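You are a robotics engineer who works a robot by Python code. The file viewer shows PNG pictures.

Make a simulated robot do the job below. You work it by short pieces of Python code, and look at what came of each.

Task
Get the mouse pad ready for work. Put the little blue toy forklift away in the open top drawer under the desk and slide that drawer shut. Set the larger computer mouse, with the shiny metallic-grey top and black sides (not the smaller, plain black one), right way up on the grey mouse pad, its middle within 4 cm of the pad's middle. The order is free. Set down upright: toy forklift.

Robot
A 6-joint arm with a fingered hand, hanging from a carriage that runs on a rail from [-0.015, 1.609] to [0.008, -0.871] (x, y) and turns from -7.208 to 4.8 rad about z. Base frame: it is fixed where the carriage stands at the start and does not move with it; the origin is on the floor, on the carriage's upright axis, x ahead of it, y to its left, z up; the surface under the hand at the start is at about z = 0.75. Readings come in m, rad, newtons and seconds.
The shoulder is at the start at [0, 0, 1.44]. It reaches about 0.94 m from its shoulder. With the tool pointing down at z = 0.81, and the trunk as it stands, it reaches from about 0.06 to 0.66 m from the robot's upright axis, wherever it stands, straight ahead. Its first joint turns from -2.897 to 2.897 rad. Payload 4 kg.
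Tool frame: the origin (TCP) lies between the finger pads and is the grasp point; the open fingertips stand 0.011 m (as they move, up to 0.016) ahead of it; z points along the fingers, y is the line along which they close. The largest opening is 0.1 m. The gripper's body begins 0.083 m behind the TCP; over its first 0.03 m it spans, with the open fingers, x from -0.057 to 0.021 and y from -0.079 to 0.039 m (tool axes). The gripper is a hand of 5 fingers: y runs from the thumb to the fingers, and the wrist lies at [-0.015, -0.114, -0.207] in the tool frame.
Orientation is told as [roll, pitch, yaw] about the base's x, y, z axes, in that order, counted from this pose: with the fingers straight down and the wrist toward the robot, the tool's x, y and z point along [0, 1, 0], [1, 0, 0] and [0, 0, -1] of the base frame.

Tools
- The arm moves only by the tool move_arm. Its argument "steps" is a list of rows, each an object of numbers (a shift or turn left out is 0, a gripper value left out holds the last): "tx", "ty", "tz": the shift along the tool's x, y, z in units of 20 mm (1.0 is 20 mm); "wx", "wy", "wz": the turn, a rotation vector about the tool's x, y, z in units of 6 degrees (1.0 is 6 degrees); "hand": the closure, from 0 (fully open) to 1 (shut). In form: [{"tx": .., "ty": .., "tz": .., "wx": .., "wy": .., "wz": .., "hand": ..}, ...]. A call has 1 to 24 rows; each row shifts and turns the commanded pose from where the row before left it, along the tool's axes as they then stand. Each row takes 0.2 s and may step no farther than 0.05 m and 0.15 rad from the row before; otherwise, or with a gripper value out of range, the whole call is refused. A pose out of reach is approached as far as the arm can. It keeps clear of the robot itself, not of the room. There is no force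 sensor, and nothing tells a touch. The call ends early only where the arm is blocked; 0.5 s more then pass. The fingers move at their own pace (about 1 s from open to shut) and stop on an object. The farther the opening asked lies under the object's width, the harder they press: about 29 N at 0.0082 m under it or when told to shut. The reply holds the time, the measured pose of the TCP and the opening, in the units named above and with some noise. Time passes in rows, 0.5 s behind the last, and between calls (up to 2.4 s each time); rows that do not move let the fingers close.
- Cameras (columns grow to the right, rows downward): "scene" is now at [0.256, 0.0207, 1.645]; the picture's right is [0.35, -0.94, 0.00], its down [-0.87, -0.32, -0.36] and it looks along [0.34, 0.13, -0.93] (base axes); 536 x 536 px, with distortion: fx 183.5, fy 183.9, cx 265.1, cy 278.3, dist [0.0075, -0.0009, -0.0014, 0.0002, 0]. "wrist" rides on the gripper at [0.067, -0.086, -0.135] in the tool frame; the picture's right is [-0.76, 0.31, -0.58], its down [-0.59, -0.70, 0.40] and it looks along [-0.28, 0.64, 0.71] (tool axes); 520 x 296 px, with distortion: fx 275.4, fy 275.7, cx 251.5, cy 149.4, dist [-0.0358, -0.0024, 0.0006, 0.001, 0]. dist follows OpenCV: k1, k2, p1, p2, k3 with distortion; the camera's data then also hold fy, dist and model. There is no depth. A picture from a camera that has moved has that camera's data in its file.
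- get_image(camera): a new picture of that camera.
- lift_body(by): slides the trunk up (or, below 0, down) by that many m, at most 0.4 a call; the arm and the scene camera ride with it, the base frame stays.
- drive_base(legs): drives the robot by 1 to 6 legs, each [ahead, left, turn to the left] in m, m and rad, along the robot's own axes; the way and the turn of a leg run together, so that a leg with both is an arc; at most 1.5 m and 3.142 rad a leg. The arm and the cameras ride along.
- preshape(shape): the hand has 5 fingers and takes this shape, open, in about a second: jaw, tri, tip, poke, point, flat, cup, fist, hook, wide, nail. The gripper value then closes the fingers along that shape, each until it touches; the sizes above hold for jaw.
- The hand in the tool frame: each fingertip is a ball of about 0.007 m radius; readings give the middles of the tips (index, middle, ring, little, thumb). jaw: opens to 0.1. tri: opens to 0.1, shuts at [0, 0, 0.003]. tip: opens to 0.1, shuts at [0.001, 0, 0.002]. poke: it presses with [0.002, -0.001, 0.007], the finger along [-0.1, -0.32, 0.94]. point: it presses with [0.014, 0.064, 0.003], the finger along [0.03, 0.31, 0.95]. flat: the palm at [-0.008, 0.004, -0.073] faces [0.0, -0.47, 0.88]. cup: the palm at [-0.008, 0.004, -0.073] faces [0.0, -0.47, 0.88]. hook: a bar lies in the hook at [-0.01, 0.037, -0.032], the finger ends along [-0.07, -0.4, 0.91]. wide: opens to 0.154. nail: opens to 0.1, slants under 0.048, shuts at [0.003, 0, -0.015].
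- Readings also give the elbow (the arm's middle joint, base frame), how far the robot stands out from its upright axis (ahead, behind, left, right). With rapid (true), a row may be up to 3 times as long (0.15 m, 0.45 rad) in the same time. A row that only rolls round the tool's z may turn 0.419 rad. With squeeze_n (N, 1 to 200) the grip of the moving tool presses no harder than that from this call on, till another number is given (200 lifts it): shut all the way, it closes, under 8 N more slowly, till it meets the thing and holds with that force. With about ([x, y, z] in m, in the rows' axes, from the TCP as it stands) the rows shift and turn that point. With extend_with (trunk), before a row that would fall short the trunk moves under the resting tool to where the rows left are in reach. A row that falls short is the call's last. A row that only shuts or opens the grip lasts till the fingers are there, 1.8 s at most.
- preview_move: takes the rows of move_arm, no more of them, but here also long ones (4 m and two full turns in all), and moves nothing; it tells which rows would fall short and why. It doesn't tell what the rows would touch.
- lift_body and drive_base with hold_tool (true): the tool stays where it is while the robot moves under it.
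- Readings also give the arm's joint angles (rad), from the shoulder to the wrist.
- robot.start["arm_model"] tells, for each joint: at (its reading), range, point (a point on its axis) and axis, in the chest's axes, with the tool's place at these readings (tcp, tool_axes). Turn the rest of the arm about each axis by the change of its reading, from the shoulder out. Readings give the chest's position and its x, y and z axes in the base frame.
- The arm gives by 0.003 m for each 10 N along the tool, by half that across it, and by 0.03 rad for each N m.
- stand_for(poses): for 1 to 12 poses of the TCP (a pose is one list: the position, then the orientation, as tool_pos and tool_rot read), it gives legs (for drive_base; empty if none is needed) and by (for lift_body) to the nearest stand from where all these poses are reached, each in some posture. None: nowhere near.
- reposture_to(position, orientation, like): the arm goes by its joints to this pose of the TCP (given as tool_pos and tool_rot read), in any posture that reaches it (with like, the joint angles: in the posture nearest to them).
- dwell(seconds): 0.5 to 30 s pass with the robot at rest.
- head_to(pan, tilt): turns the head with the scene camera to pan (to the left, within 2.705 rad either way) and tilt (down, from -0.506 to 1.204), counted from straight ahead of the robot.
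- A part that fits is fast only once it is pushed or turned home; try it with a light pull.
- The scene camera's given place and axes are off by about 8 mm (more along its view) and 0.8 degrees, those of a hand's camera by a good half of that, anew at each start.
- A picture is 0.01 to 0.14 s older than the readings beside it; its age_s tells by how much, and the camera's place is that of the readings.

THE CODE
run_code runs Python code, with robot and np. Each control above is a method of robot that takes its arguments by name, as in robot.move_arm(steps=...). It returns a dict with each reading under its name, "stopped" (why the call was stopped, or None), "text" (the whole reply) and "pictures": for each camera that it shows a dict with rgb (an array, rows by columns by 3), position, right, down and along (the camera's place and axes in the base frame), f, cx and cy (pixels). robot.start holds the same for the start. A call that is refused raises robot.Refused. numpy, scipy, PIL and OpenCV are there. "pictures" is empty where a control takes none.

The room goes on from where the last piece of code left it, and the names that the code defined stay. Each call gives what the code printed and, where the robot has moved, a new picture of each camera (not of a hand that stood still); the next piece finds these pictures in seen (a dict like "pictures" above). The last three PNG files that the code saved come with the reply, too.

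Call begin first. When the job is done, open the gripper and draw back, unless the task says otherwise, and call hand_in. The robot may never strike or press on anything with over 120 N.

Request:
begin()

```text
The code runs in /workdir/runs/start0.
time: 0.0
tool_pos: [0.4582, 0.1237, 0.968]
tool_rot: [0.001, 0.001, 0.001]
gripper_width: 0.1001
shape: jaw
fingertips: [[0.0069, 0.0555, -0.0003], [-0.011, 0.0571, 0.0043], [-0.0283, 0.0573, 0.0011], [-0.0429, 0.053, -0.0216], [0.0002, -0.0581, 0.0027]]
joint angles: [-0.517, 0.162, 0.0, 1.906, 1.307, -1.258, -0.869]
elbow: [0.0834, 0.0475, 1.0804]
trunk travel left (down, up): [-0.472, 0.128]
robot x, y, heading: [0.001, -0.0012, 0.0]
stands out: [0.528, 0.097, 0.226, 0.097]
chest position: [0.0004, -0.0001, 1.4398]
chest axes: [[1.0, 0.0, 0.0], [0.0, 1.0, 0.0], [0.0, 0.0, 1.0]]
head pan, tilt: [0.354, 1.201]
at 0 s; pictures: scene, wrist
```

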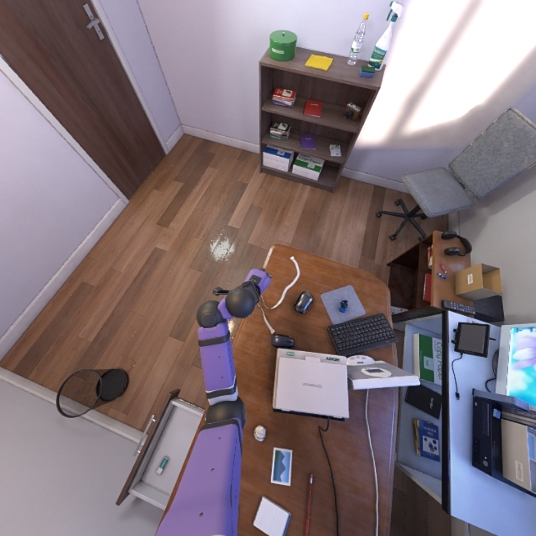

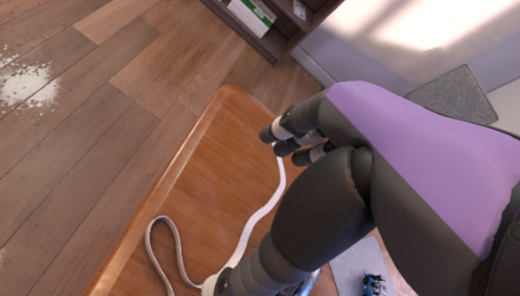

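```python
import cv2, json
from PIL import Image
print({k:v for k,v in robot.start.items() if k not in('pictures','text')})
for k,p in robot.start['pictures'].items(): print(k,{a:b for a,b in p.items() if a!='rgb'})
def crop(p,x0,y0,x1,y1,s,name):
    im=p['rgb'][y0:y1,x0:x1]
    Image.fromarray(cv2.resize(im,None,fx=s,fy=s,interpolation=cv2.INTER_CUBIC)).save(name)
P0=robot.start['pictures']
crop(P0['scene'],230,230,430,430,5,'a.png')
crop(P0['scene'],90,360,266,536,5,'b.png')
```

```text
{'stopped': None, 'time': 0.0, 'tool_pos': [0.4582, 0.1237, 0.968], 'tool_rot': [0.001, 0.001, 0.001], 'gripper_width': 0.1001, 'shape': 'jaw', 'fingertips': [[0.0069, 0.0555, -0.0003], [-0.011, 0.0571, 0.0043], [-0.0283, 0.0573, 0.0011], [-0.0429, 0.053, -0.0216], [0.0002, -0.0581, 0.0027]], 'joint angles': [-0.517, 0.162, 0.0, 1.906, 1.307, -1.258, -0.869], 'elbow': [0.0834, 0.0475, 1.0804], 'trunk travel left (down, up)': [-0.472, 0.128], 'robot x, y, heading': [0.001, -0.0012, 0.0], 'stands out': [0.528, 0.097, 0.226, 0.097], 'chest position': [0.0004, -0.0001, 1.4398], 'chest axes': [[1.0, 0.0, 0.0], [0.0, 1.0, 0.0], [0.0, 0.0, 1.0]], 'head pan, tilt': [0.354, 1.201], 'arm_model': {'at': [-0.51574, 0.16144, 0.0, 1.90573, 1.3069, -1.25908, -0.86882], 'range': [[-2.86234, 2.86234], [-1.15192, 2.16421], [0.0, 0.0], [0.03491, 2.56563], [-1.46608, 1.46608], [-2.00713, 2.00713], [-3.00197, 3.00197]], 'point': [[0.0, 0.0, 0.1028], [0.0, 0.0, 0.0], [0.0156, 0.0088, -0.1099], [0.0841, 0.0477, -0.3603], [0.2906, 0.1648, -0.2743], [0.3434, 0.108, -0.2646], [0.3855, 0.1081, -0.3205]], 'axis': [[0.0, 0.0, -1.0], [0.4932, -0.8699, 0.0], [0.0, 0.0, 0.0], [0.4932, -0.8699, 0.0], [0.4143, 0.2349, -0.8793], [-0.6098, -0.6456, -0.4598], [0.6016, 0.0007, -0.7988]], 'slides': [False, False, False, False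, False, False, False], 'tcp': [0.4576, 0.1232, -0.4716], 'tool_axes': [[-0.0002, 1.0, 0.0007], [1.0, 0.0002, -0.0003], [-0.0003, 0.0007, -1.0]]}}
scene {'position': array([0.256 , 0.0207, 1.645 ]), 'right': array([ 0.3475, -0.9377,  0.    ]), 'down': array([-0.8739, -0.3239, -0.3624]), 'along': array([ 0.3398,  0.1259, -0.932 ]), 'f': 183.5, 'cx': 265.1, 'cy': 278.3, 'fy': 183.9, 'dist': array([ 0.0075, -0.0009, -0.0014,  0.0002,  0.    ]), 'model': 'radial', 'age_s': 0.066}
wrist {'position': array([0.3729, 0.1901, 1.1026]), 'right': array([ 0.3071, -0.7565,  0.5775]), 'down': array([-0.7025, -0.5896, -0.3988]), 'along': array([ 0.6421, -0.2832, -0.7124]), 'f': 275.4, 'cx': 251.5, 'cy': 149.4, 'fy': 275.7, 'dist': array([-0.0358, -0.0024,  0.0006,  0.001 ,  0.    ]), 'model': 'radial', 'age_s': 0.084}
at 0 s; pictures: a.png, b.png
```

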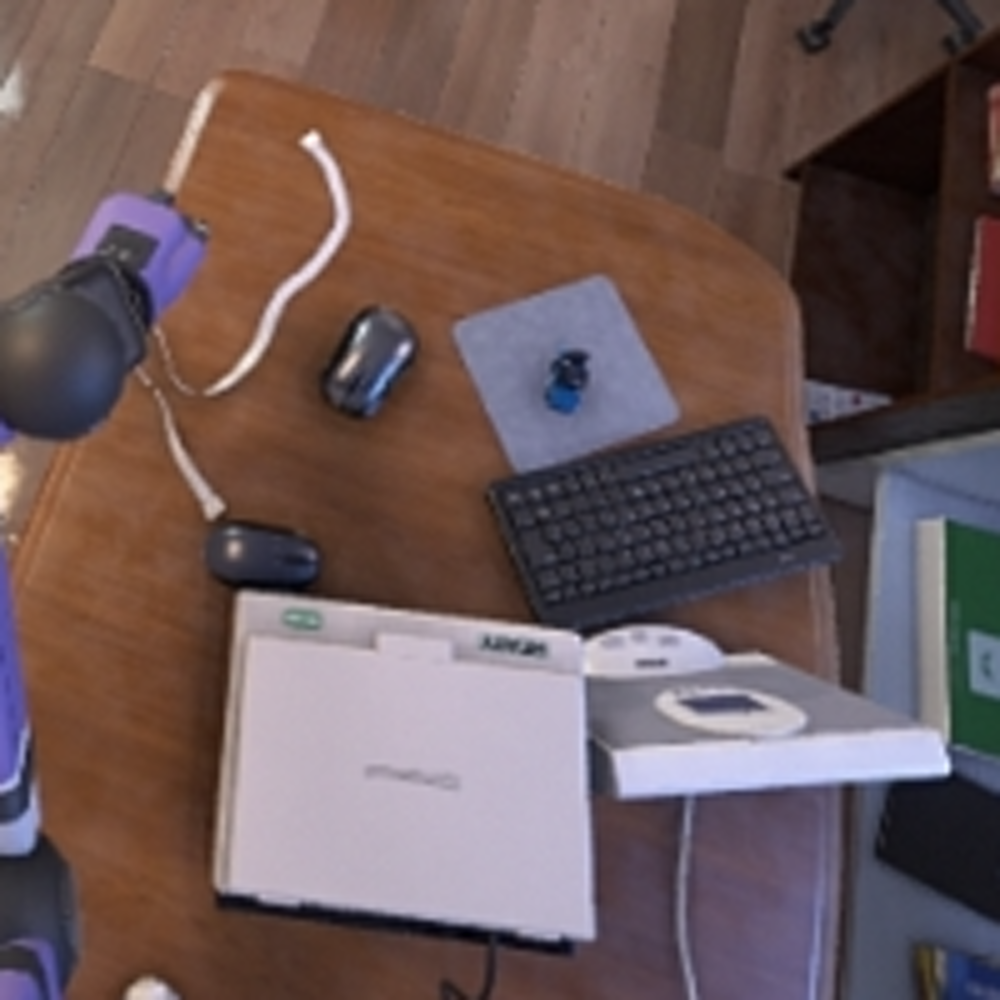

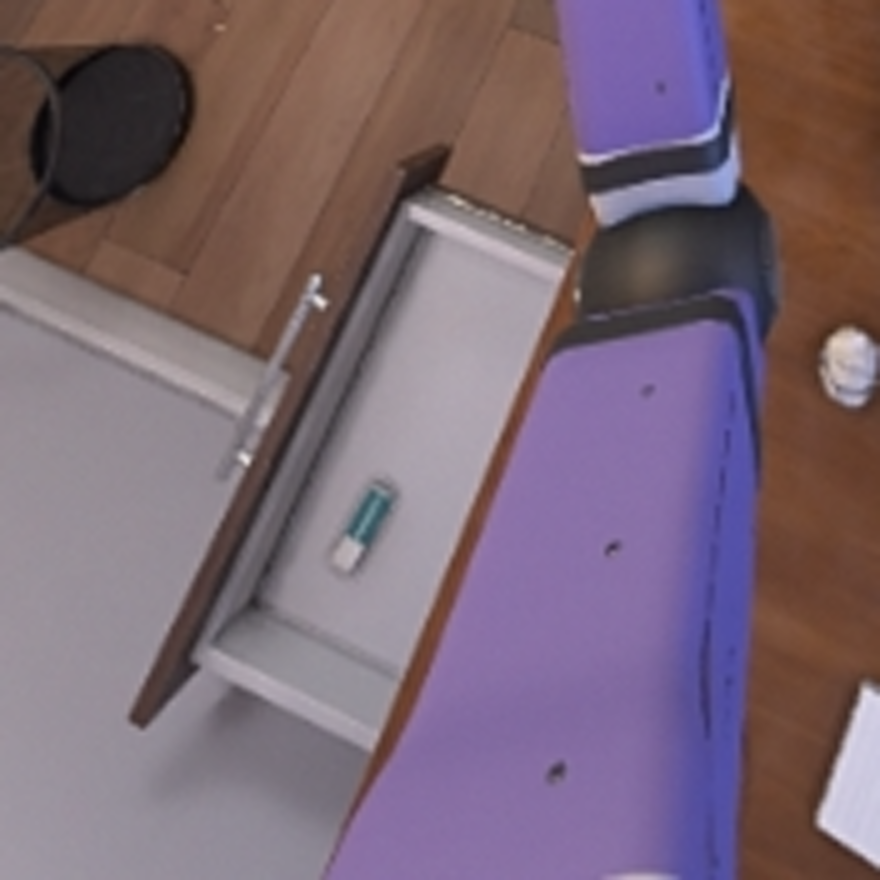

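```python
from scipy.spatial.transform import Rotation as Rot
np.set_printoptions(precision=4,suppress=True)
R0=np.array([[0,1,0],[1,0,0],[0,0,-1.]]).T
def rpy2R(r): return Rot.from_euler('xyz',r).as_matrix()@R0
def R2rpy(R): return Rot.from_matrix(R@R0.T).as_euler('xyz')
def K(p): return np.array([[p['f'],0,p['cx']],[0,p['fy'],p['cy']],[0,0,1.]])
def CR(p): return np.array([p['right'],p['down'],p['along']]).T
def ray(p,u,v):
    n=cv2.undistortPoints(np.array([[[u,v]]],float),K(p),np.array(p['dist']))[0,0]
    d=CR(p)@np.array([n[0],n[1],1.]); return d/np.linalg.norm(d)
def onz(p,u,v,z):
    d=ray(p,u,v); return p['position']+d*(z-p['position'][2])/d[2]
def proj(p,X):
    X=np.atleast_2d(np.array(X,float)); c=(X-p['position'])@CR(p)
    return cv2.projectPoints(c,np.zeros(3),np.zeros(3),K(p),np.array(p['dist']))[0][:,0]
def tri(obs):
    A=np.zeros((3,3));b=np.zeros(3)
    for p,u,v in obs:
        d=ray(p,u,v);M=np.eye(3)-np.outer(d,d);A+=M;b+=M@p['position']
    X=np.linalg.solve(A,b)
    return X,[np.round(proj(p,X)[0]-[u,v],1) for p,u,v in obs]
def cz(x0,y0,s,u,v): return (x0+(u+.5)/s-.5,y0+(v+.5)/s-.5)
S0=P0['scene']
for n,(u,v) in dict(pad1=(453,325),pad2=(605,272),pad3=(682,415),pad4=(520,475),fork=(566,385),mouse=(368,362),mouse2=(262,555),corner=(222,72),edge=(15,560)).items():
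    print(n,onz(S0,*cz(230,230,5,u,v),0.75))
for n,(u,v) in dict(f1=(440,148),f2=(135,722),in1=(415,205),in2=(205,655),in3=(570,265),in4=(380,735),usb=(362,525),e1=(575,255),e2=(335,860)).items():
    print(n,[onz(S0,*cz(90,360,5,u,v),z)[:2] for z in(0.75,0.68,0.6)])
def show(r):
    print({k:r[k] for k in ['stopped','time','tool_pos','tool_rot','gripper_width','joint angles','elbow','robot x, y, heading','chest position']})
```

```text
pad1 [ 0.5963 -0.1503  0.75  ]
pad2 [ 0.7058 -0.2832  0.75  ]
pad3 [ 0.5849 -0.3813  0.75  ]
pad4 [ 0.4741 -0.2464  0.75  ]
fork [ 0.5751 -0.2697  0.75  ]
mouse [ 0.5297 -0.0804  0.75  ]
mouse2 [ 0.3201 -0.0389  0.75  ]
corner [0.7938 0.1665 0.75  ]
edge [0.2368 0.1735 0.75  ]
f1 [array([-0.018,  0.314]), array([-0.0394,  0.3369]), array([-0.0639,  0.3632])]
f2 [array([-0.399 ,  0.3357]), array([-0.4502,  0.3604]), array([-0.5088,  0.3885])]
in1 [array([-0.061 ,  0.3125]), array([-0.0858,  0.3353]), array([-0.1142,  0.3614])]
in2 [array([-0.3527,  0.3105]), array([-0.4003,  0.3331]), array([-0.4547,  0.359 ])]
in3 [array([-0.0537,  0.1728]), array([-0.0779,  0.1847]), array([-0.1056,  0.1983])]
in4 [array([-0.3454,  0.1706]), array([-0.3924,  0.1823]), array([-0.4461,  0.1957])]
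usb [array([-0.252 ,  0.2436]), array([-0.2918,  0.261 ]), array([-0.3372,  0.2809])]
e1 [array([-0.0462,  0.1721]), array([-0.0698,  0.1839]), array([-0.0969,  0.1975])]
e2 [array([-0.4088,  0.1666]), array([-0.4607,  0.178 ]), array([-0.5202,  0.191 ])]
at 0 s; pictures: none, as the robot has not moved
```

```python
r=robot.drive_base(legs=[[0,0.45,0]]);show(r)
S1=robot.get_image(camera='scene')['pictures']['scene']
print({a:b for a,b in S1.items() if a!='rgb'})
Image.fromarray(cv2.resize(S1['rgb'],None,fx=2,fy=2,interpolation=cv2.INTER_CUBIC)).save('a.png')
```

```text
{'stopped': None, 'time': 2.8, 'tool_pos': [0.454, 0.5763, 0.9678], 'tool_rot': [0.001, 0.001, 0.001], 'gripper_width': 0.1001, 'joint angles': [-0.517, 0.162, 0.0, 1.906, 1.307, -1.258, -0.869], 'elbow': [0.0787, 0.5002, 1.0798], 'robot x, y, heading': [-0.005, 0.4541, -0.003], 'chest position': [-0.003, 0.4546, 1.4389]}
{'position': array([0.2518, 0.4749, 1.645 ]), 'right': array([ 0.3475, -0.9377,  0.    ]), 'down': array([-0.874 , -0.3239, -0.3623]), 'along': array([ 0.3397,  0.1259, -0.9321]), 'f': 183.5, 'cx': 265.1, 'cy': 278.3, 'fy': 183.9, 'dist': array([ 0.0075, -0.0009, -0.0014,  0.0002,  0.    ]), 'model': 'radial', 'age_s': 0.068}
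at 3 s; pictures: scene, wrist, a.png
```

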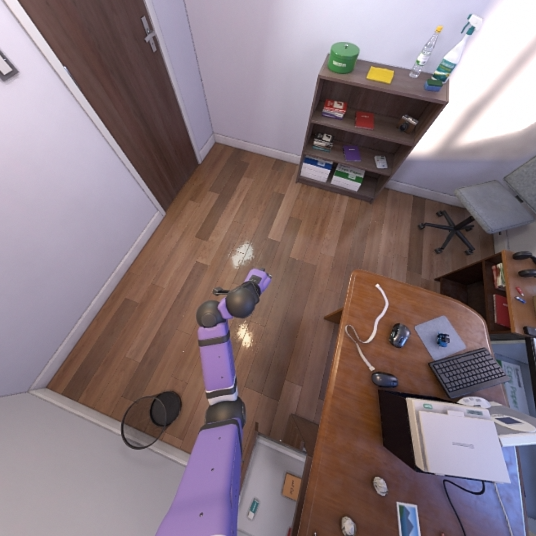

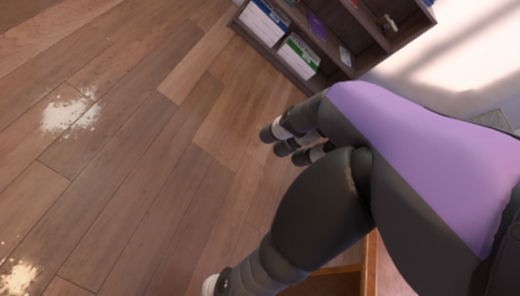

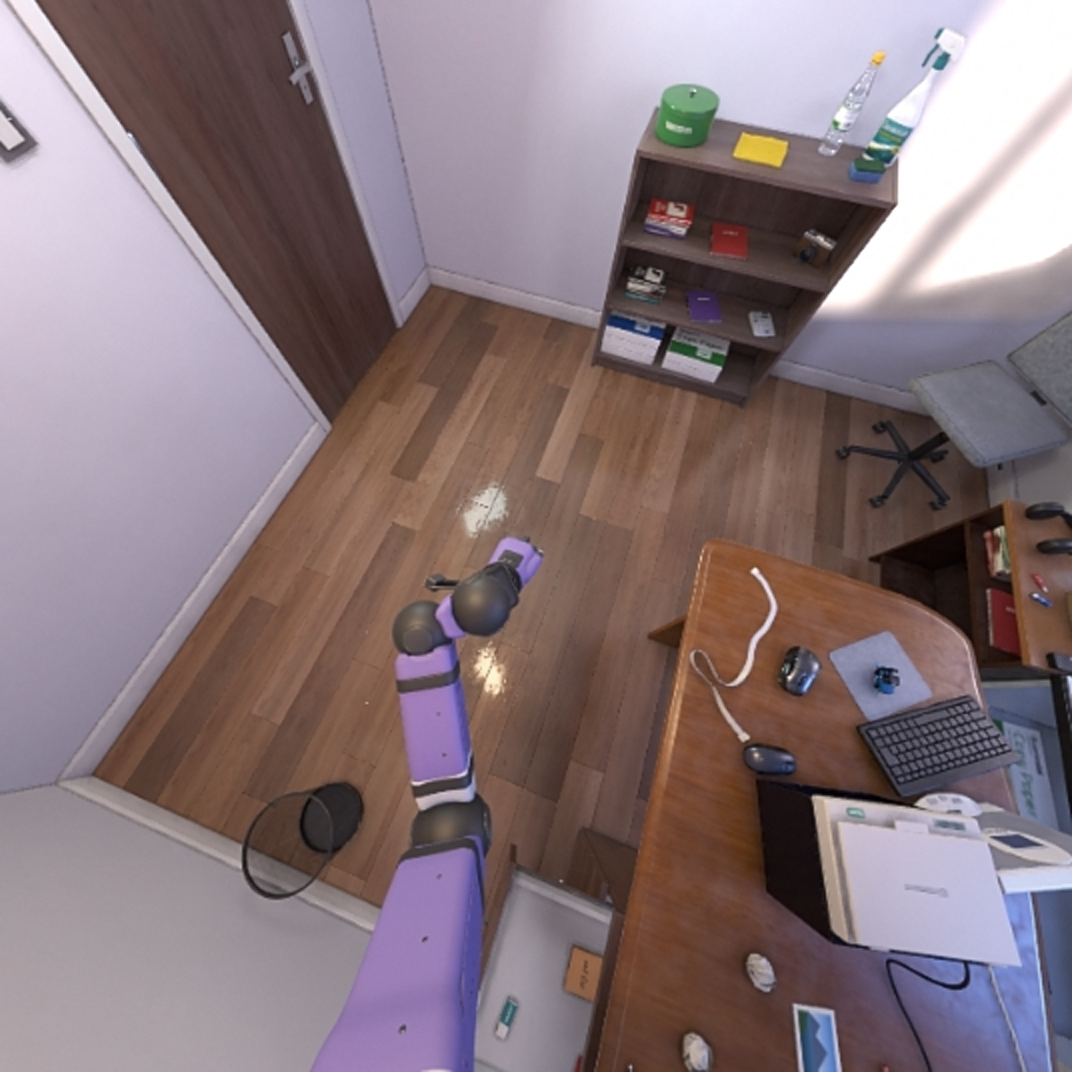

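```python
def h(u,v): return ((u+.5)/2-.5,(v+.5)/2-.5)
pairs=dict(pad1=((453,325),(829,654)),pad2=((605,272),(888,631)),pad3=((682,415),(932,696)),
 pr1=((240,592),(812,796)),pr2=((594,938),(1019,964)),pr3=((220,890),(833,932)),corner=((222,72),(708,542)),mon=((610,752),(997,866)))
for n,(a,b) in pairs.items(): print(n,tri([(S0,*cz(230,230,5,*a)),(S1,*h(*b))]))
print('usb',tri([(S0,*cz(90,360,5,362,525)),(S1,*h(507,1017))]))
print('f1',tri([(S0,*cz(90,360,5,445,148)),(S1,*h(515,846))]))
def snap(cam='scene'): return robot.get_image(camera=cam)['pictures'][cam]
def big(p,name,s=2): Image.fromarray(cv2.resize(p['rgb'],None,fx=s,fy=s,interpolation=cv2.INTER_CUBIC)).save(name)
robot.head_to(pan=-2.7,tilt=1.2);S2=snap();big(S2,'a.png');print(S2['position'])
robot.head_to(pan=2.7,tilt=1.2);S3=snap();big(S3,'b.png');print(S3['position'])
```

```text
pad1 (array([ 0.5936, -0.1499,  0.7516]), [array([-0.1,  0.4]), array([ 0.1, -0.4])])
pad2 (array([ 0.7039, -0.2842,  0.7453]), [array([-0.3,  0.7]), array([ 0.3, -0.7])])
pad3 (array([ 0.5846, -0.3855,  0.7392]), [array([-0.3,  0.8]), array([ 0.3, -0.8])])
pr1 (array([ 0.2767, -0.0204,  0.9215]), [array([-0.1,  0.3]), array([ 0. , -0.3])])
pr2 (array([ 0.1643, -0.2934,  0.9466]), [array([ 0.1, -0.8]), array([0.2, 1. ])])
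pr3 (array([ 0.1013, -0.068 ,  0.9177]), [array([ 0.3, -1.2]), array([0.1, 1.5])])
corner (array([0.7904, 0.1669, 0.7452]), [array([-0.3,  0.9]), array([ 0.4, -0.9])])
mon (array([ 0.274 , -0.2908,  0.9307]), [array([ 0.2, -1.6]), array([0.2, 1.9])])
usb (array([-0.3756,  0.2991,  0.5259]), [array([ 0.5, -0.9]), array([-0.2,  1.1])])
f1 (array([-0.0912,  0.3917,  0.4971]), [array([ 0.2, -0.4]), array([-0.1,  0.5])])
[0.1519 0.4142 1.645 ]
[0.1518 0.495  1.645 ]
at 10 s; pictures: scene, wrist, a.png, b.png
```

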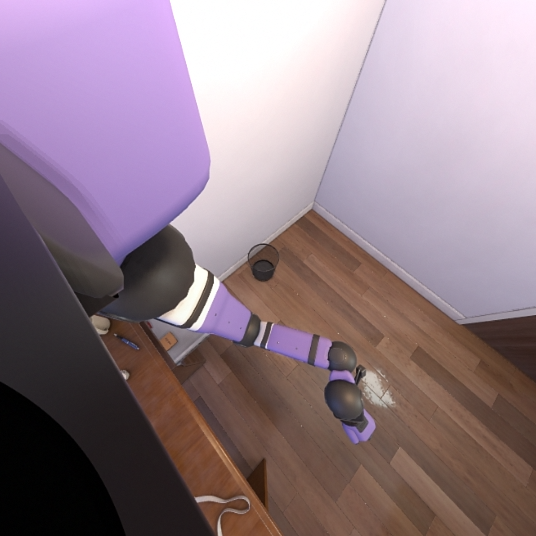

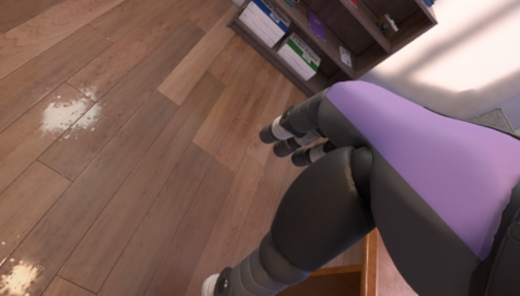

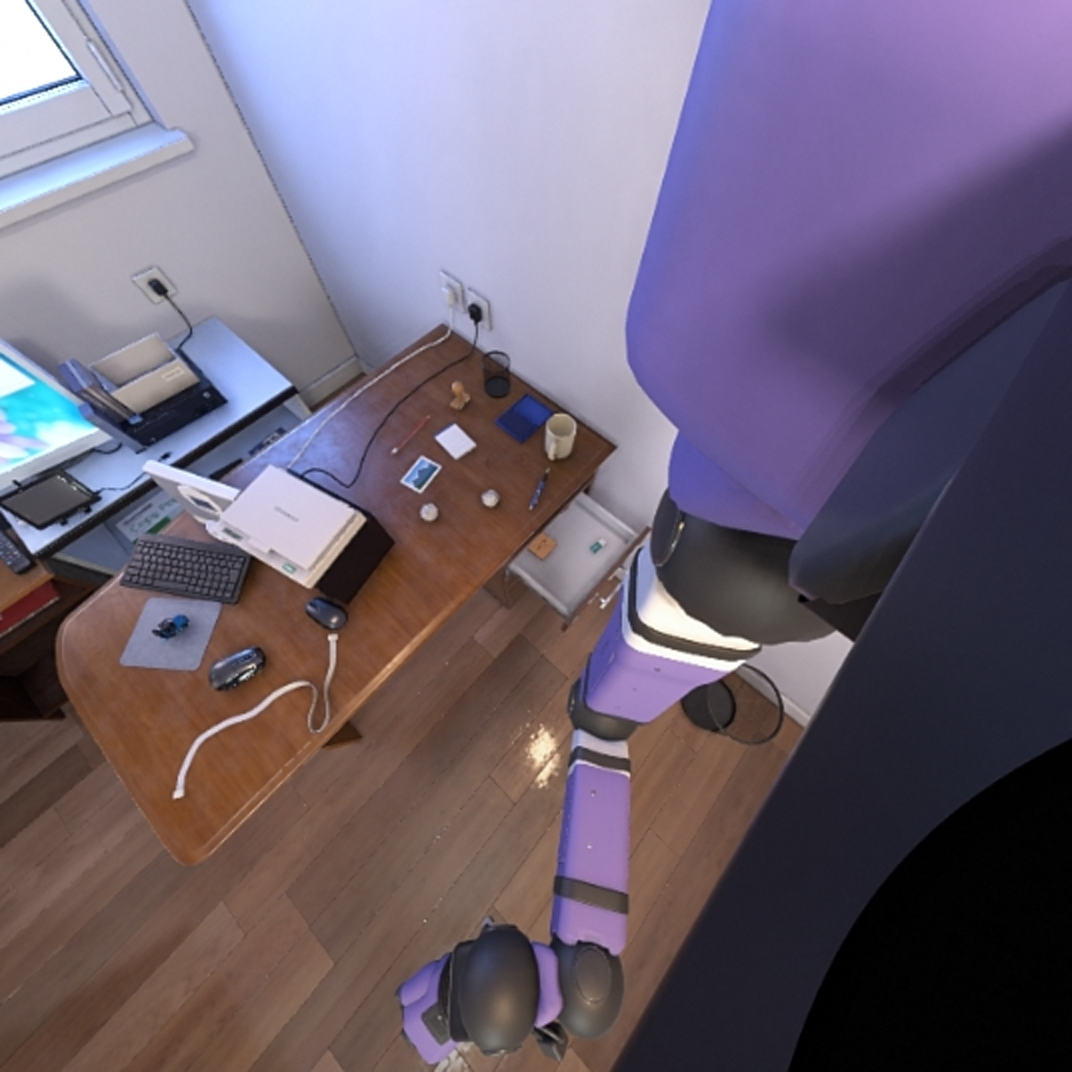

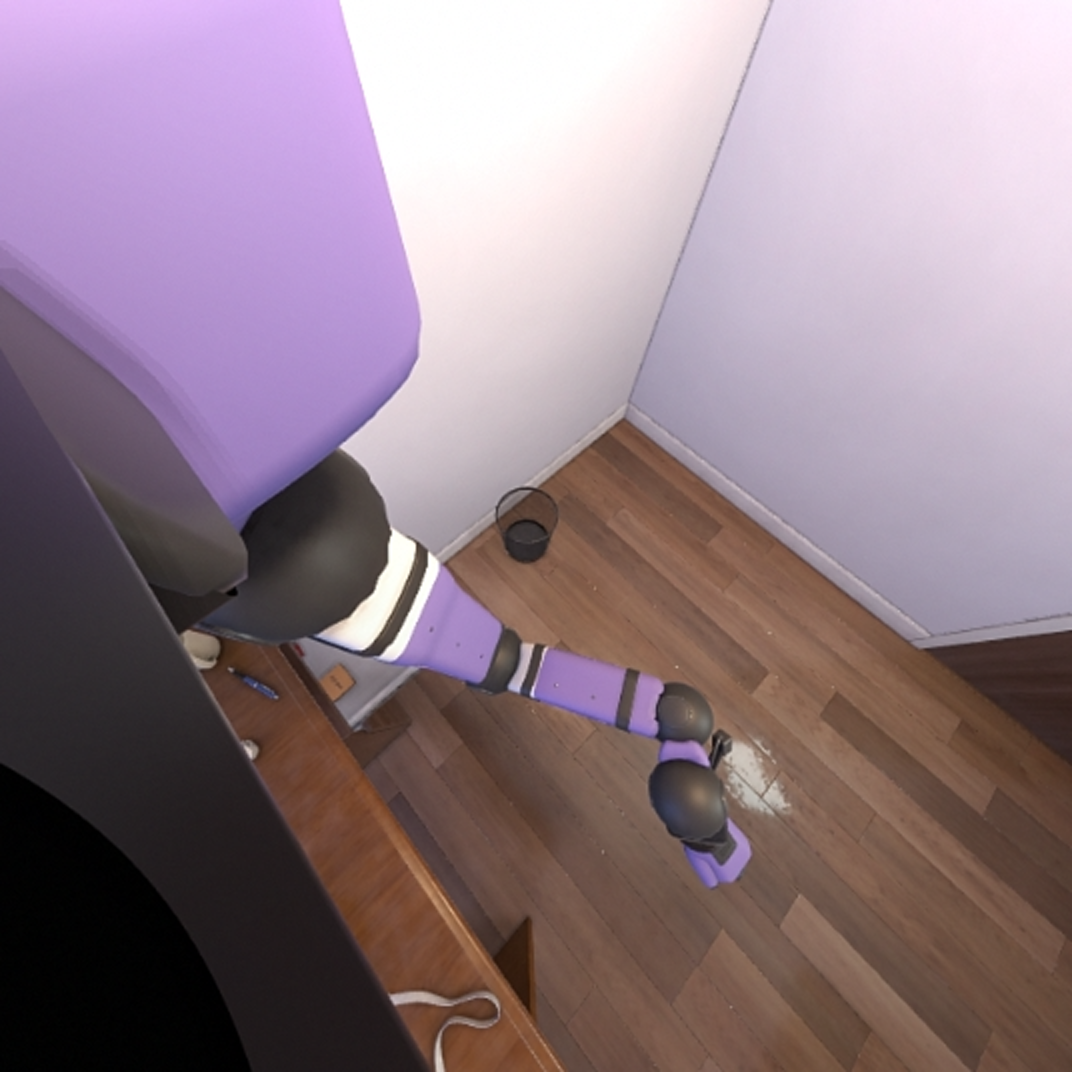

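```python
AM=robot.start['arm_model']
def fk(q):
    T=np.eye(4);pts=[]
    for i in range(7):
        a=np.array(AM['axis'][i]);p=np.array(AM['point'][i])
        pts.append((T@np.r_[p,1])[:3])
        if np.linalg.norm(a)<.5: continue
        R=Rot.from_rotvec(a/np.linalg.norm(a)*(q[i]-AM['at'][i])).as_matrix()
        M=np.eye(4);M[:3,:3]=R;M[:3,3]=p-R@p;T=T@M
    return (T@np.r_[AM['tcp'],1])[:3],T[:3,:3]@np.array(AM['tool_axes']).T,np.array(pts)
from scipy.optimize import least_squares
IDX=[0,1,3,4,5,6];LO=np.array([AM['range'][i][0] for i in IDX]);HI=np.array([AM['range'][i][1] for i in IDX])
def ik(p,R,chest,hd,q0):
    Rc=Rot.from_euler('z',hd).as_matrix();pl=Rc.T@(np.array(p)-chest);Rl=Rc.T@R
    def f(x):
        q=np.zeros(7);q[IDX]=x;a,b,_=fk(q)
        return np.r_[a-pl,0.2*Rot.from_matrix(b@Rl.T).as_rotvec()]
    s=least_squares(f,np.clip(np.array(q0)[IDX],LO+1e-3,HI-1e-3),bounds=(LO,HI))
    q=np.zeros(7);q[IDX]=s.x
    return q,np.linalg.norm(s.fun),fk(q)[2]@Rc.T+chest
ST={}
def upd(r):
    global ST
    ST=r;return r
def state(): return upd(robot.dwell(seconds=0.5))
def cur(): return np.array(ST['tool_pos']),rpy2R(ST['tool_rot'])
def rows_to(p0,Ra,p1,Rb,step=0.03,ang=0.12,hand=None):
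    rv=Rot.from_matrix(Ra.T@Rb).as_rotvec();d=np.array(p1)-p0
    n=max(1,int(np.ceil(max(np.linalg.norm(d)/step,np.linalg.norm(rv)/ang))))
    rows=[];R=Ra.copy()
    for i in range(n):
        t=R.T@(d/n)/0.02;w=np.degrees(rv/n)/6
        row=dict(tx=t[0],ty=t[1],tz=t[2],wx=w[0],wy=w[1],wz=w[2]);row={k:float(v) for k,v in row.items()}
        if hand is not None: row['hand']=hand
        rows.append(row);R=R@Rot.from_rotvec(rv/n).as_matrix()
    return rows
def go(p1,Rb=None,step=0.03,ang=0.12,hand=None,**kw):
    p0,Ra=cur()
    if Rb is None: Rb=Ra
    rows=rows_to(p0,Ra,p1,Rb,step,ang,hand)
    for i in range(0,len(rows),24):
        r=upd(robot.move_arm(steps=rows[i:i+24],**kw))
        if r['stopped']: print('STOPPED',r['stopped']);break
    p,R=cur();print('at',p,'err',p-np.array(p1),'rot err',Rot.from_matrix(R@Rb.T).as_rotvec(),'w',r['gripper_width'],'q',r['joint angles'],'elbow',r['elbow'])
    return r
upd(robot.head_to(pan=-1.5,tilt=1.2));show(ST)
S4=snap();big(S4,'a.png')
q0=np.array(ST['joint angles'])
for by in(0.2,0,-0.2):
  for yaw in (-1.5,-1,-.5,0,.5):
    q,e,pts=ik([0.575,-0.27,0.77],rpy2R([0,0,yaw]),np.array([0,by,1.44]),0,q0);print(by,yaw,q,round(e,3),pts[3],pts[4])
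```

```text
{'stopped': None, 'time': 13.5, 'tool_pos': [0.4541, 0.5768, 0.9679], 'tool_rot': [0.001, 0.001, 0.001], 'gripper_width': 0.1001, 'joint angles': [-0.517, 0.162, 0.0, 1.906, 1.307, -1.258, -0.869], 'elbow': [0.0787, 0.5002, 1.0798], 'robot x, y, heading': [-0.005, 0.4545, -0.003], 'chest position': [-0.0029, 0.455, 1.4389]}
0.2 -1.5 [ 0.5785  0.8196  0.      0.2035  0.3823 -0.3774  0.6126] 0.091 [0.2486 0.0377 1.2141] [ 0.4108 -0.0682  1.0521]
0.2 -1 [ 0.6477  0.8037  0.      0.2129  0.1692 -0.2787  0.2311] 0.073 [0.2339 0.0231 1.2094] [ 0.3875 -0.0931  1.0462]
0.2 -0.5 [ 0.7315  0.8056  0.      0.2141 -0.0831 -0.2628 -0.1535] 0.075 [0.2186 0.0038 1.21  ] [ 0.3623 -0.1251  1.0473]
0.2 0 [ 0.7967  0.8238  0.      0.2085 -0.3034 -0.3309 -0.5343] 0.095 [ 0.2082 -0.0129  1.2154] [ 0.3447 -0.1525  1.0552]
0.2 0.5 [ 0.8279  0.8542  0.      0.1947 -0.4544 -0.4605 -0.9213] 0.124 [ 0.206  -0.0243  1.2245] [ 0.3398 -0.1699  1.0676]
0 -1.5 [ 0.2273  0.79    0.      0.1719  0.6264 -0.5267  0.8023] 0.039 [ 0.2826 -0.0653  1.2054] [ 0.4613 -0.1067  1.0319]
0 -1 [ 0.2949  0.7565  0.      0.201   0.4191 -0.3868  0.4266] 0.008 [ 0.2699 -0.0819  1.1958] [ 0.4447 -0.135   1.0215]
0 -0.5 [ 0.4494  0.6153  0.      0.4864  0.034  -0.4564  0.0254] 0.0 [ 0.2206 -0.1064  1.1586] [ 0.406  -0.1957  1.0123]
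0 0 [ 0.5938  0.7604  0.      0.206  -0.3436 -0.3617 -0.3629] 0.012 [ 0.2346 -0.1583  1.1969] [ 0.3872 -0.2613  1.0242]
0 0.5 [ 0.6503  0.7946  0.      0.1846 -0.5539 -0.4768 -0.7322] 0.044 [ 0.2317 -0.1762  1.2067] [ 0.3801 -0.2891  1.0364]
-0.2 -1.5 [-0.1567  0.7992  0.      0.1215  0.7946 -0.6825  1.0438] 0.031 [ 0.2886 -0.1544  1.2081] [ 0.4626 -0.1269  1.0272]
-0.2 -1 [-0.1397  0.6326  0.      0.4172  0.7263 -0.6035  0.5813] 0.0 [ 0.2473 -0.1652  1.1628] [ 0.4433 -0.1376  1.0061]
-0.2 -0.5 [ 0.0002  0.3742  0.      0.8961  0.3713 -0.6517  0.1793] 0.0 [ 0.1706 -0.2     1.1082] [ 0.398  -0.2     0.9986]
-0.2 0 [ 0.2085  0.3591  0.      0.9238 -0.1561 -0.6418 -0.0735] 0.0 [ 0.162  -0.2342  1.1057] [ 0.3858 -0.2816  0.9989]
-0.2 0.5 [ 0.3643  0.571   0.      0.5488 -0.5794 -0.5807 -0.4077] 0.0 [ 0.2169 -0.2827  1.148 ] [ 0.4117 -0.357   1.0055]
at 13 s; pictures: scene, wrist, a.png
```

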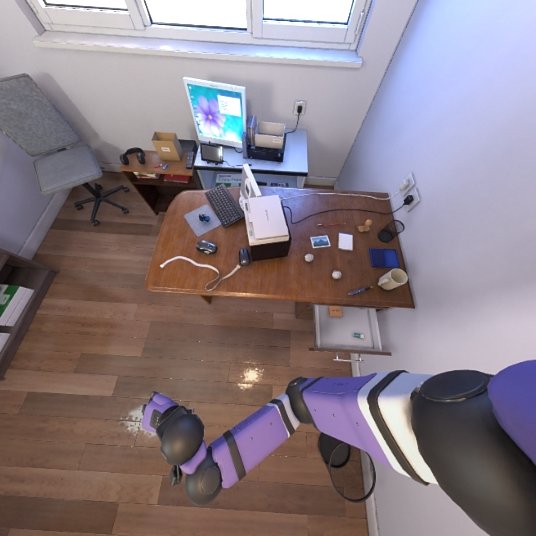

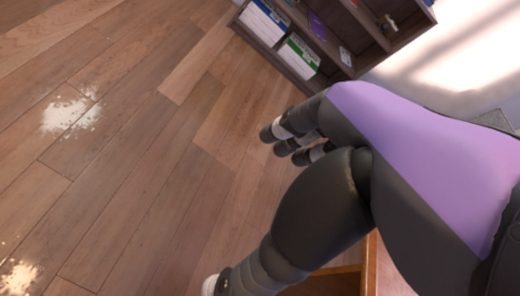

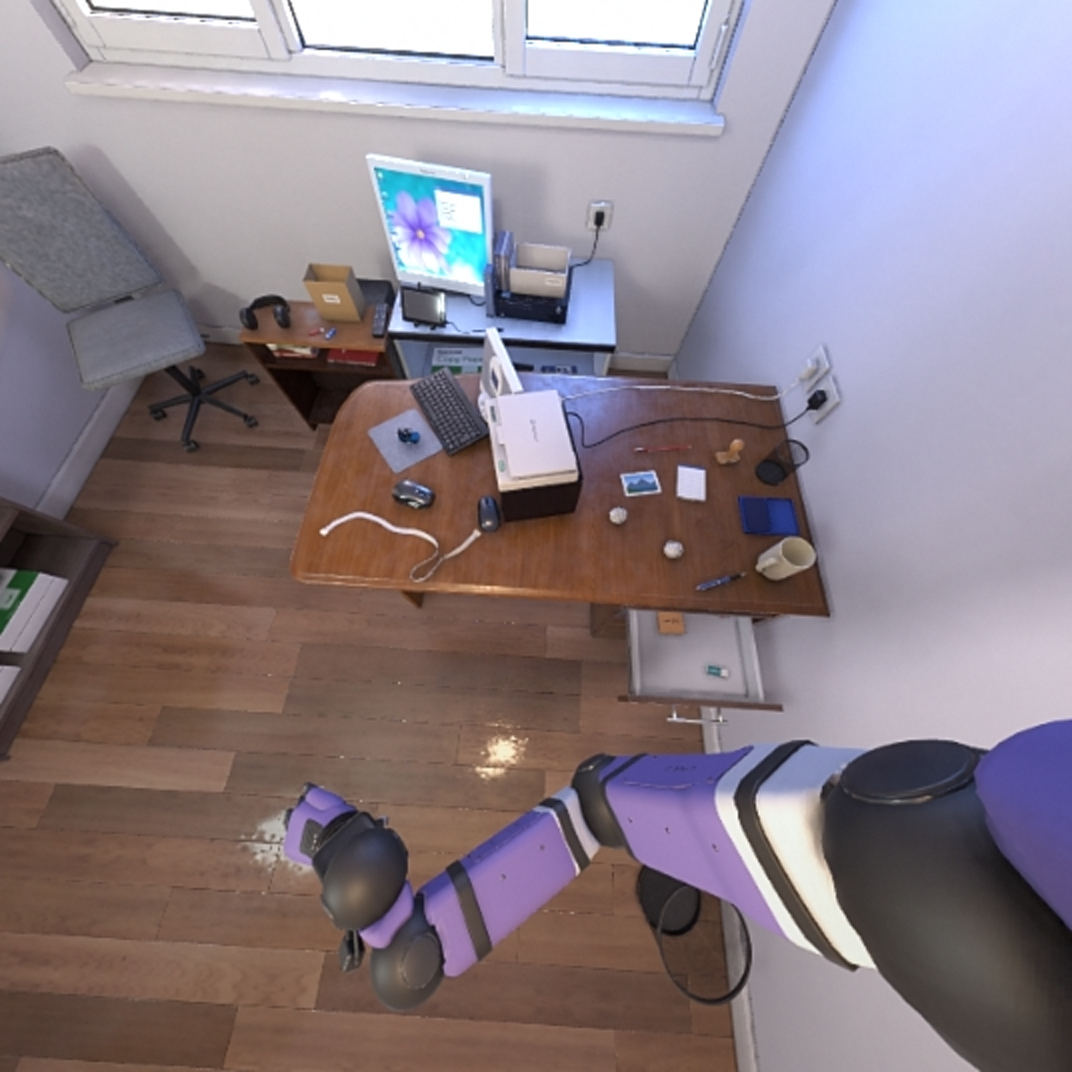

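```python
upd(robot.drive_base(legs=[[0,0.15,0]]));show(ST)
upd(robot.drive_base(legs=[[0,0,-2.0]],hold_tool=True));show(ST)
upd(robot.head_to(pan=0.43,tilt=1.2))
S5=snap();big(S5,'a.png');print(S5['position'])
upd(robot.lift_body(by=-0.35));show(ST)
S6=snap();big(S6,'b.png');print(S6['position'])
```

```text
{'stopped': None, 'time': 15.0, 'tool_pos': [0.4521, 0.7229, 0.9683], 'tool_rot': [0.001, 0.001, -0.001], 'gripper_width': 0.1001, 'joint angles': [-0.517, 0.162, 0.0, 1.906, 1.307, -1.258, -0.869], 'elbow': [0.0804, 0.6492, 1.0795], 'robot x, y, heading': [-0.0077, 0.6019, -0.001], 'chest position': [-0.0056, 0.5991, 1.4402]}
{'stopped': None, 'time': 30.9, 'tool_pos': [0.4473, 0.7394, 0.9684], 'tool_rot': [-0.004, -0.002, 0.035], 'gripper_width': 0.1001, 'joint angles': [-2.52, 0.166, 0.0, 1.904, 1.328, -1.253, -0.887], 'elbow': [0.0776, 0.655, 1.0779], 'robot x, y, heading': [-0.005, 0.6014, -1.959], 'chest position': [-0.0056, 0.5992, 1.4401]}
[-0.0796  0.355   1.645 ]
{'stopped': None, 'time': 38.1, 'tool_pos': [0.4473, 0.741, 0.62], 'tool_rot': [-0.005, -0.001, 0.033], 'gripper_width': 0.1001, 'joint angles': [-2.52, 0.166, 0.0, 1.906, 1.335, -1.253, -0.892], 'elbow': [0.0768, 0.6525, 0.7307], 'robot x, y, heading': [-0.005, 0.6014, -1.959], 'chest position': [-0.0053, 0.6005, 1.0892]}
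[-0.0795  0.3551  1.2953]
at 38 s; pictures: scene, wrist, a.png, b.png
```

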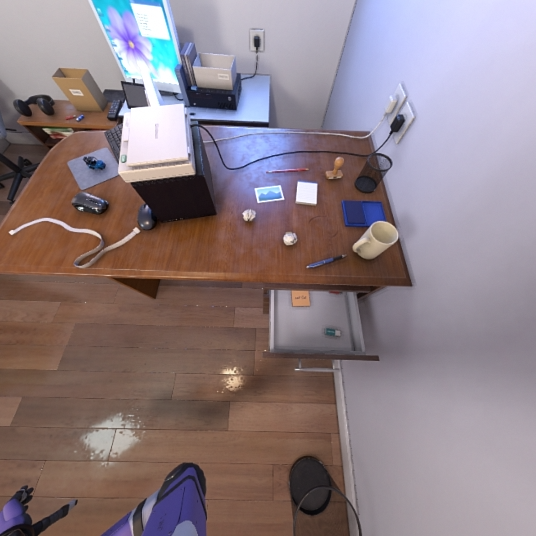

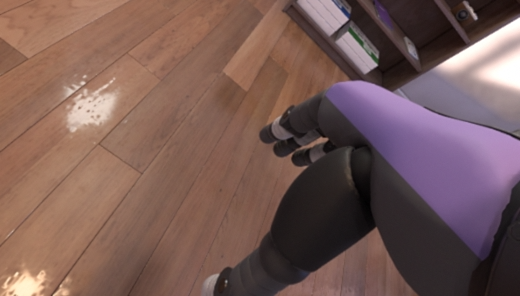

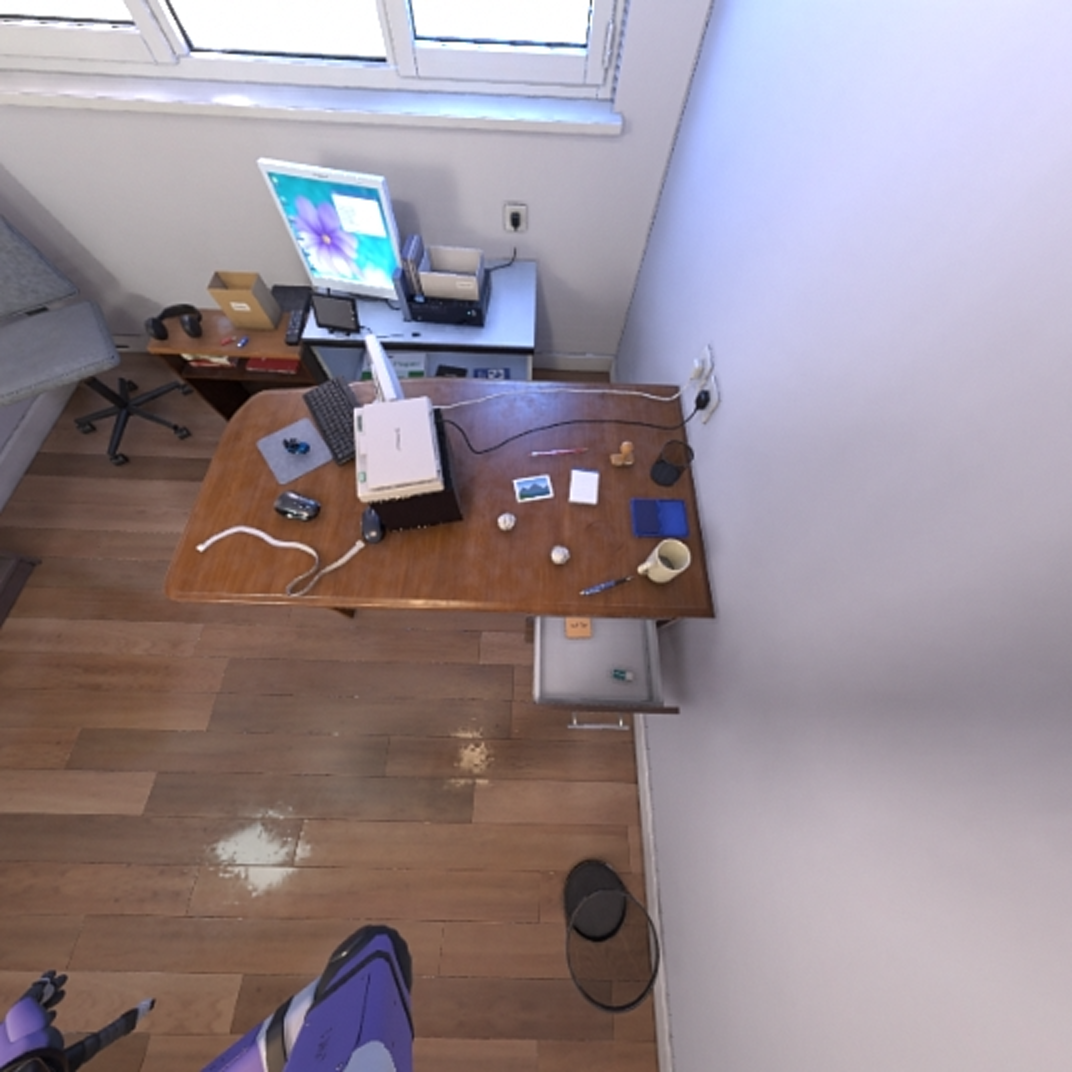

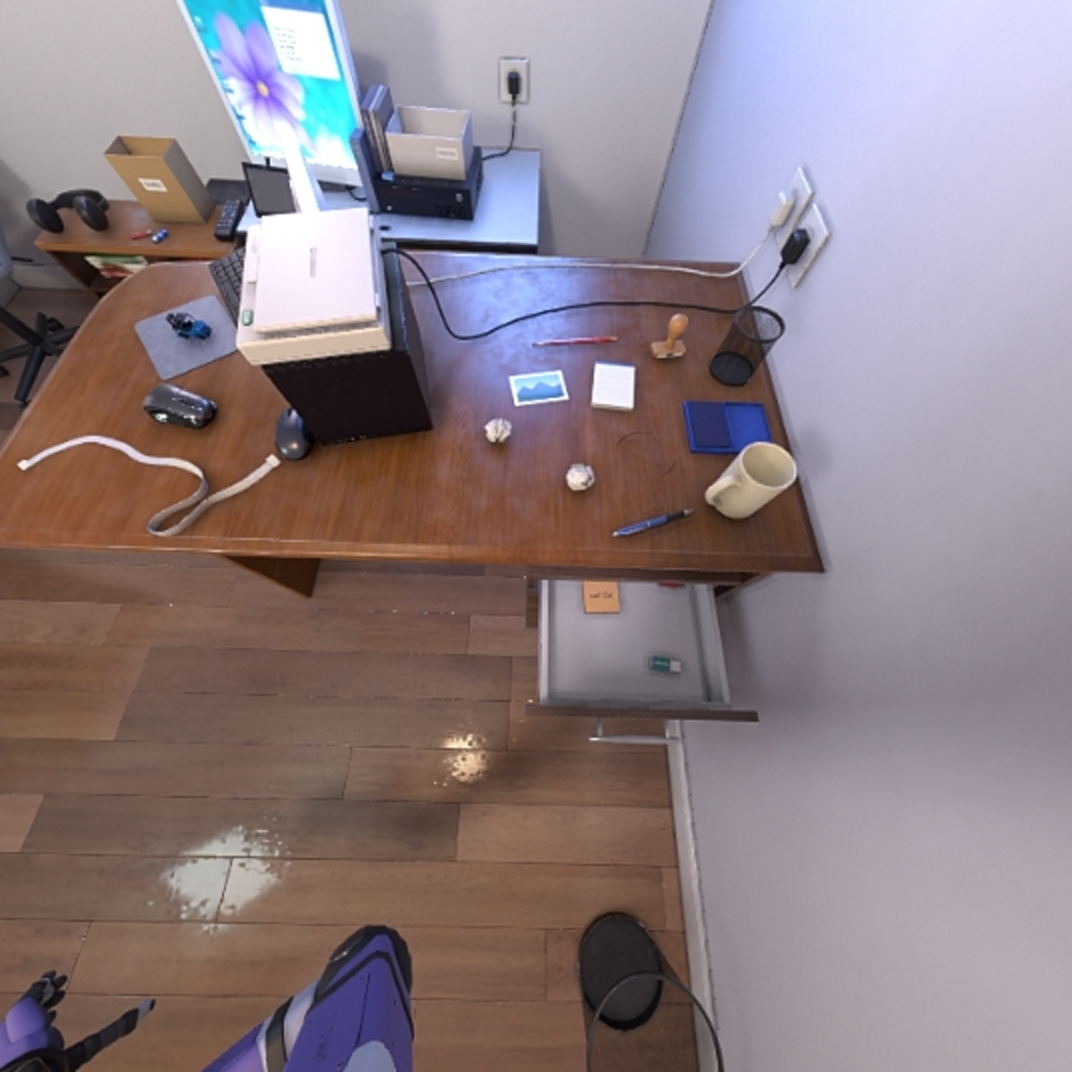

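```python
def drive_y(y,**kw):
    x0,y0,hd=ST['robot x, y, heading']
    d=np.array([-0.0093*(y-y0),y-y0]);c,s=np.cos(hd),np.sin(hd)
    return upd(robot.drive_base(legs=[[float(c*d[0]+s*d[1]),float(-s*d[0]+c*d[1]),0]],**kw))
drive_y(1.0);show(ST)
S7=snap();print(S7['position'])
crop(S6,240,270,400,390,6,'a.png')
print(proj(S7,[[-0.1,0.4,0.5],[-0.5,0.4,0.65],[-0.5,0.17,0.75]]))
crop(S7,230,160,390,300,6,'b.png')
```

```text
{'stopped': None, 'time': 40.8, 'tool_pos': [0.4436, 1.141, 0.6187], 'tool_rot': [-0.003, -0.002, 0.037], 'gripper_width': 0.1001, 'joint angles': [-2.52, 0.166, 0.0, 1.906, 1.332, -1.251, -0.888], 'elbow': [0.073, 1.0536, 0.7291], 'robot x, y, heading': [-0.0093, 0.9974, -1.96], 'chest position': [-0.009, 1.0005, 1.0899]}
[-0.0828  0.7549  1.2954]
[[271.7161 269.6349]
 [374.7017 257.6818]
 [378.8505 192.4484]]
at 41 s; pictures: scene, wrist, a.png, b.png
```

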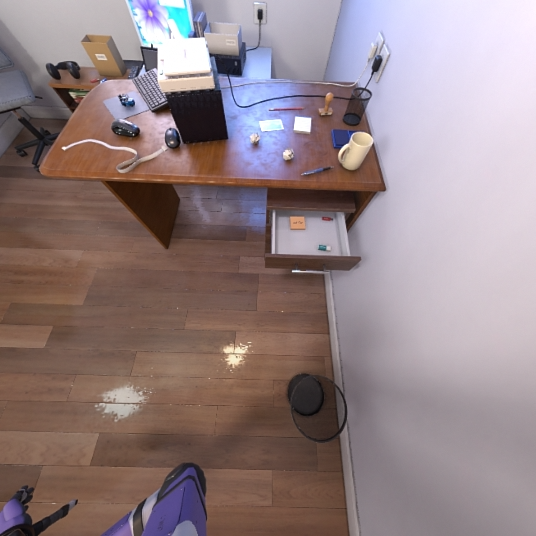

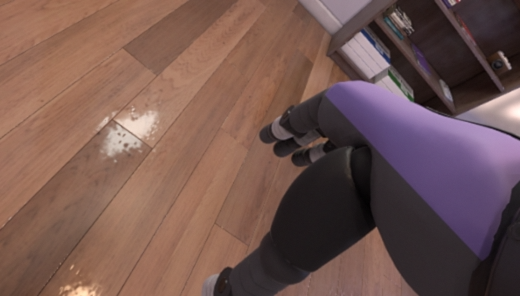

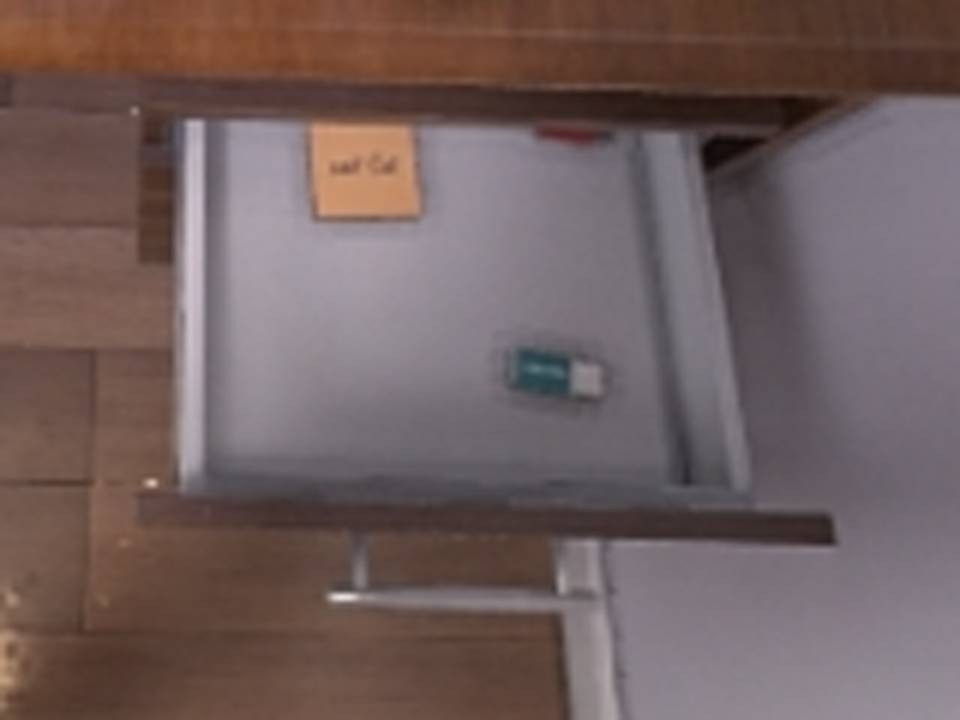

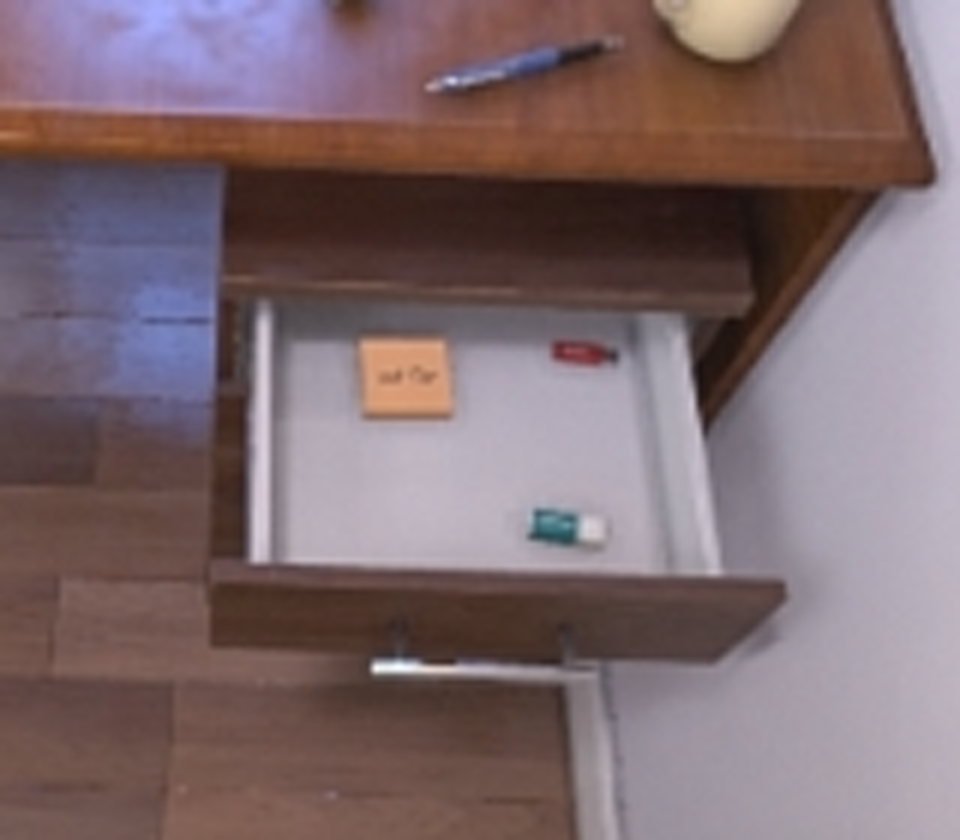

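```python
pairs=dict(frontTL=((138,524),(211,578)),frontTR=((835,545),(787,596)),frontTRin=((829,515),(782,581)),note1=((314,217),(364,413)),note2=((421,217),(453,413)),eraser=((570,375),(578,527)),hL=((328,597),(372,666)),hR=((598,602),(600,676)))
for n,(a,b) in pairs.items(): print(n,tri([(S6,*cz(240,270,6,*a)),(S7,*cz(230,160,6,*b))]))
print('deskcorner',tri([(S6,*h(823,571)),(S7,*cz(230,160,6,934,180)),(S5,*h(715,617))]))
def ony(p,u,v,y):
    d=ray(p,u,v); return p['position']+d*(y-p['position'][1])/d[1]
print('front bottom',ony(S7,*cz(230,160,6,211,645),0.385),ony(S7,*cz(230,160,6,715,660),0.385))
print('cab top edge',onz(S7,*cz(230,160,6,220,280),0.63),onz(S7,*cz(230,160,6,752,297),0.63))
print('cab bottom edge', onz(S6,*cz(240,270,6,140,112),0.63),onz(S6,*cz(240,270,6,780,130),0.63))
print('sides',[onz(S6,*cz(240,270,6,*a),0.585) for a in [(203,130),(203,480),(690,135),(735,480)]])
print('pen',tri([(S6,*h(614,535)),(S7,*cz(230,160,6,428,88)),(S5,*h(581,594))]))
```

```text
frontTL (array([-0.0688,  0.3782,  0.5931]), [array([-0.7, -0. ]), array([0.6, 0. ])])
frontTR (array([-0.4797,  0.374 ,  0.5878]), [array([-0., -0.]), array([ 0., -0.])])
frontTRin (array([-0.4825,  0.3578,  0.5807]), [array([-0.2, -0. ]), array([ 0.2, -0. ])])
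note1 (array([-0.1882,  0.1733,  0.5141]), [array([-0.1, -0. ]), array([ 0.1, -0. ])])
note2 (array([-0.2643,  0.1706,  0.5145]), [array([-0.2, -0. ]), array([ 0.2, -0. ])])
eraser (array([-0.3621,  0.2759,  0.5113]), [array([-0.1, -0. ]), array([ 0.1, -0. ])])
hL (array([-0.1896,  0.4171,  0.536 ]), [array([-0.2, -0. ]), array([ 0.1, -0. ])])
hR (array([-0.362 ,  0.4143,  0.5257]), [array([0.3, 0. ]), array([-0.2,  0. ])])
deskcorner (array([-0.5311,  0.1472,  0.7443]), [array([-0.9, -0.1]), array([-0.3, -0.2]), array([0.7, 0.3])])
front bottom [-0.0663  0.385   0.4934] [-0.4646  0.385   0.4988]
cab top edge [-0.0636  0.1426  0.63  ] [-0.4663  0.1438  0.63  ]
cab bottom edge [-0.0629  0.1368  0.63  ] [-0.4661  0.1338  0.63  ]
sides [array([-0.1048,  0.1332,  0.585 ]), array([-0.1093,  0.3527,  0.585 ]), array([-0.4315,  0.1246,  0.585 ]), array([-0.4283,  0.3405,  0.585 ])]
pen (array([-0.1977,  0.1076,  0.7696]), [array([-1.2, -0.2]), array([ 0. , -0.1]), array([0.7, 0.2])])
at 41 s; pictures: none, as the robot has not moved
```

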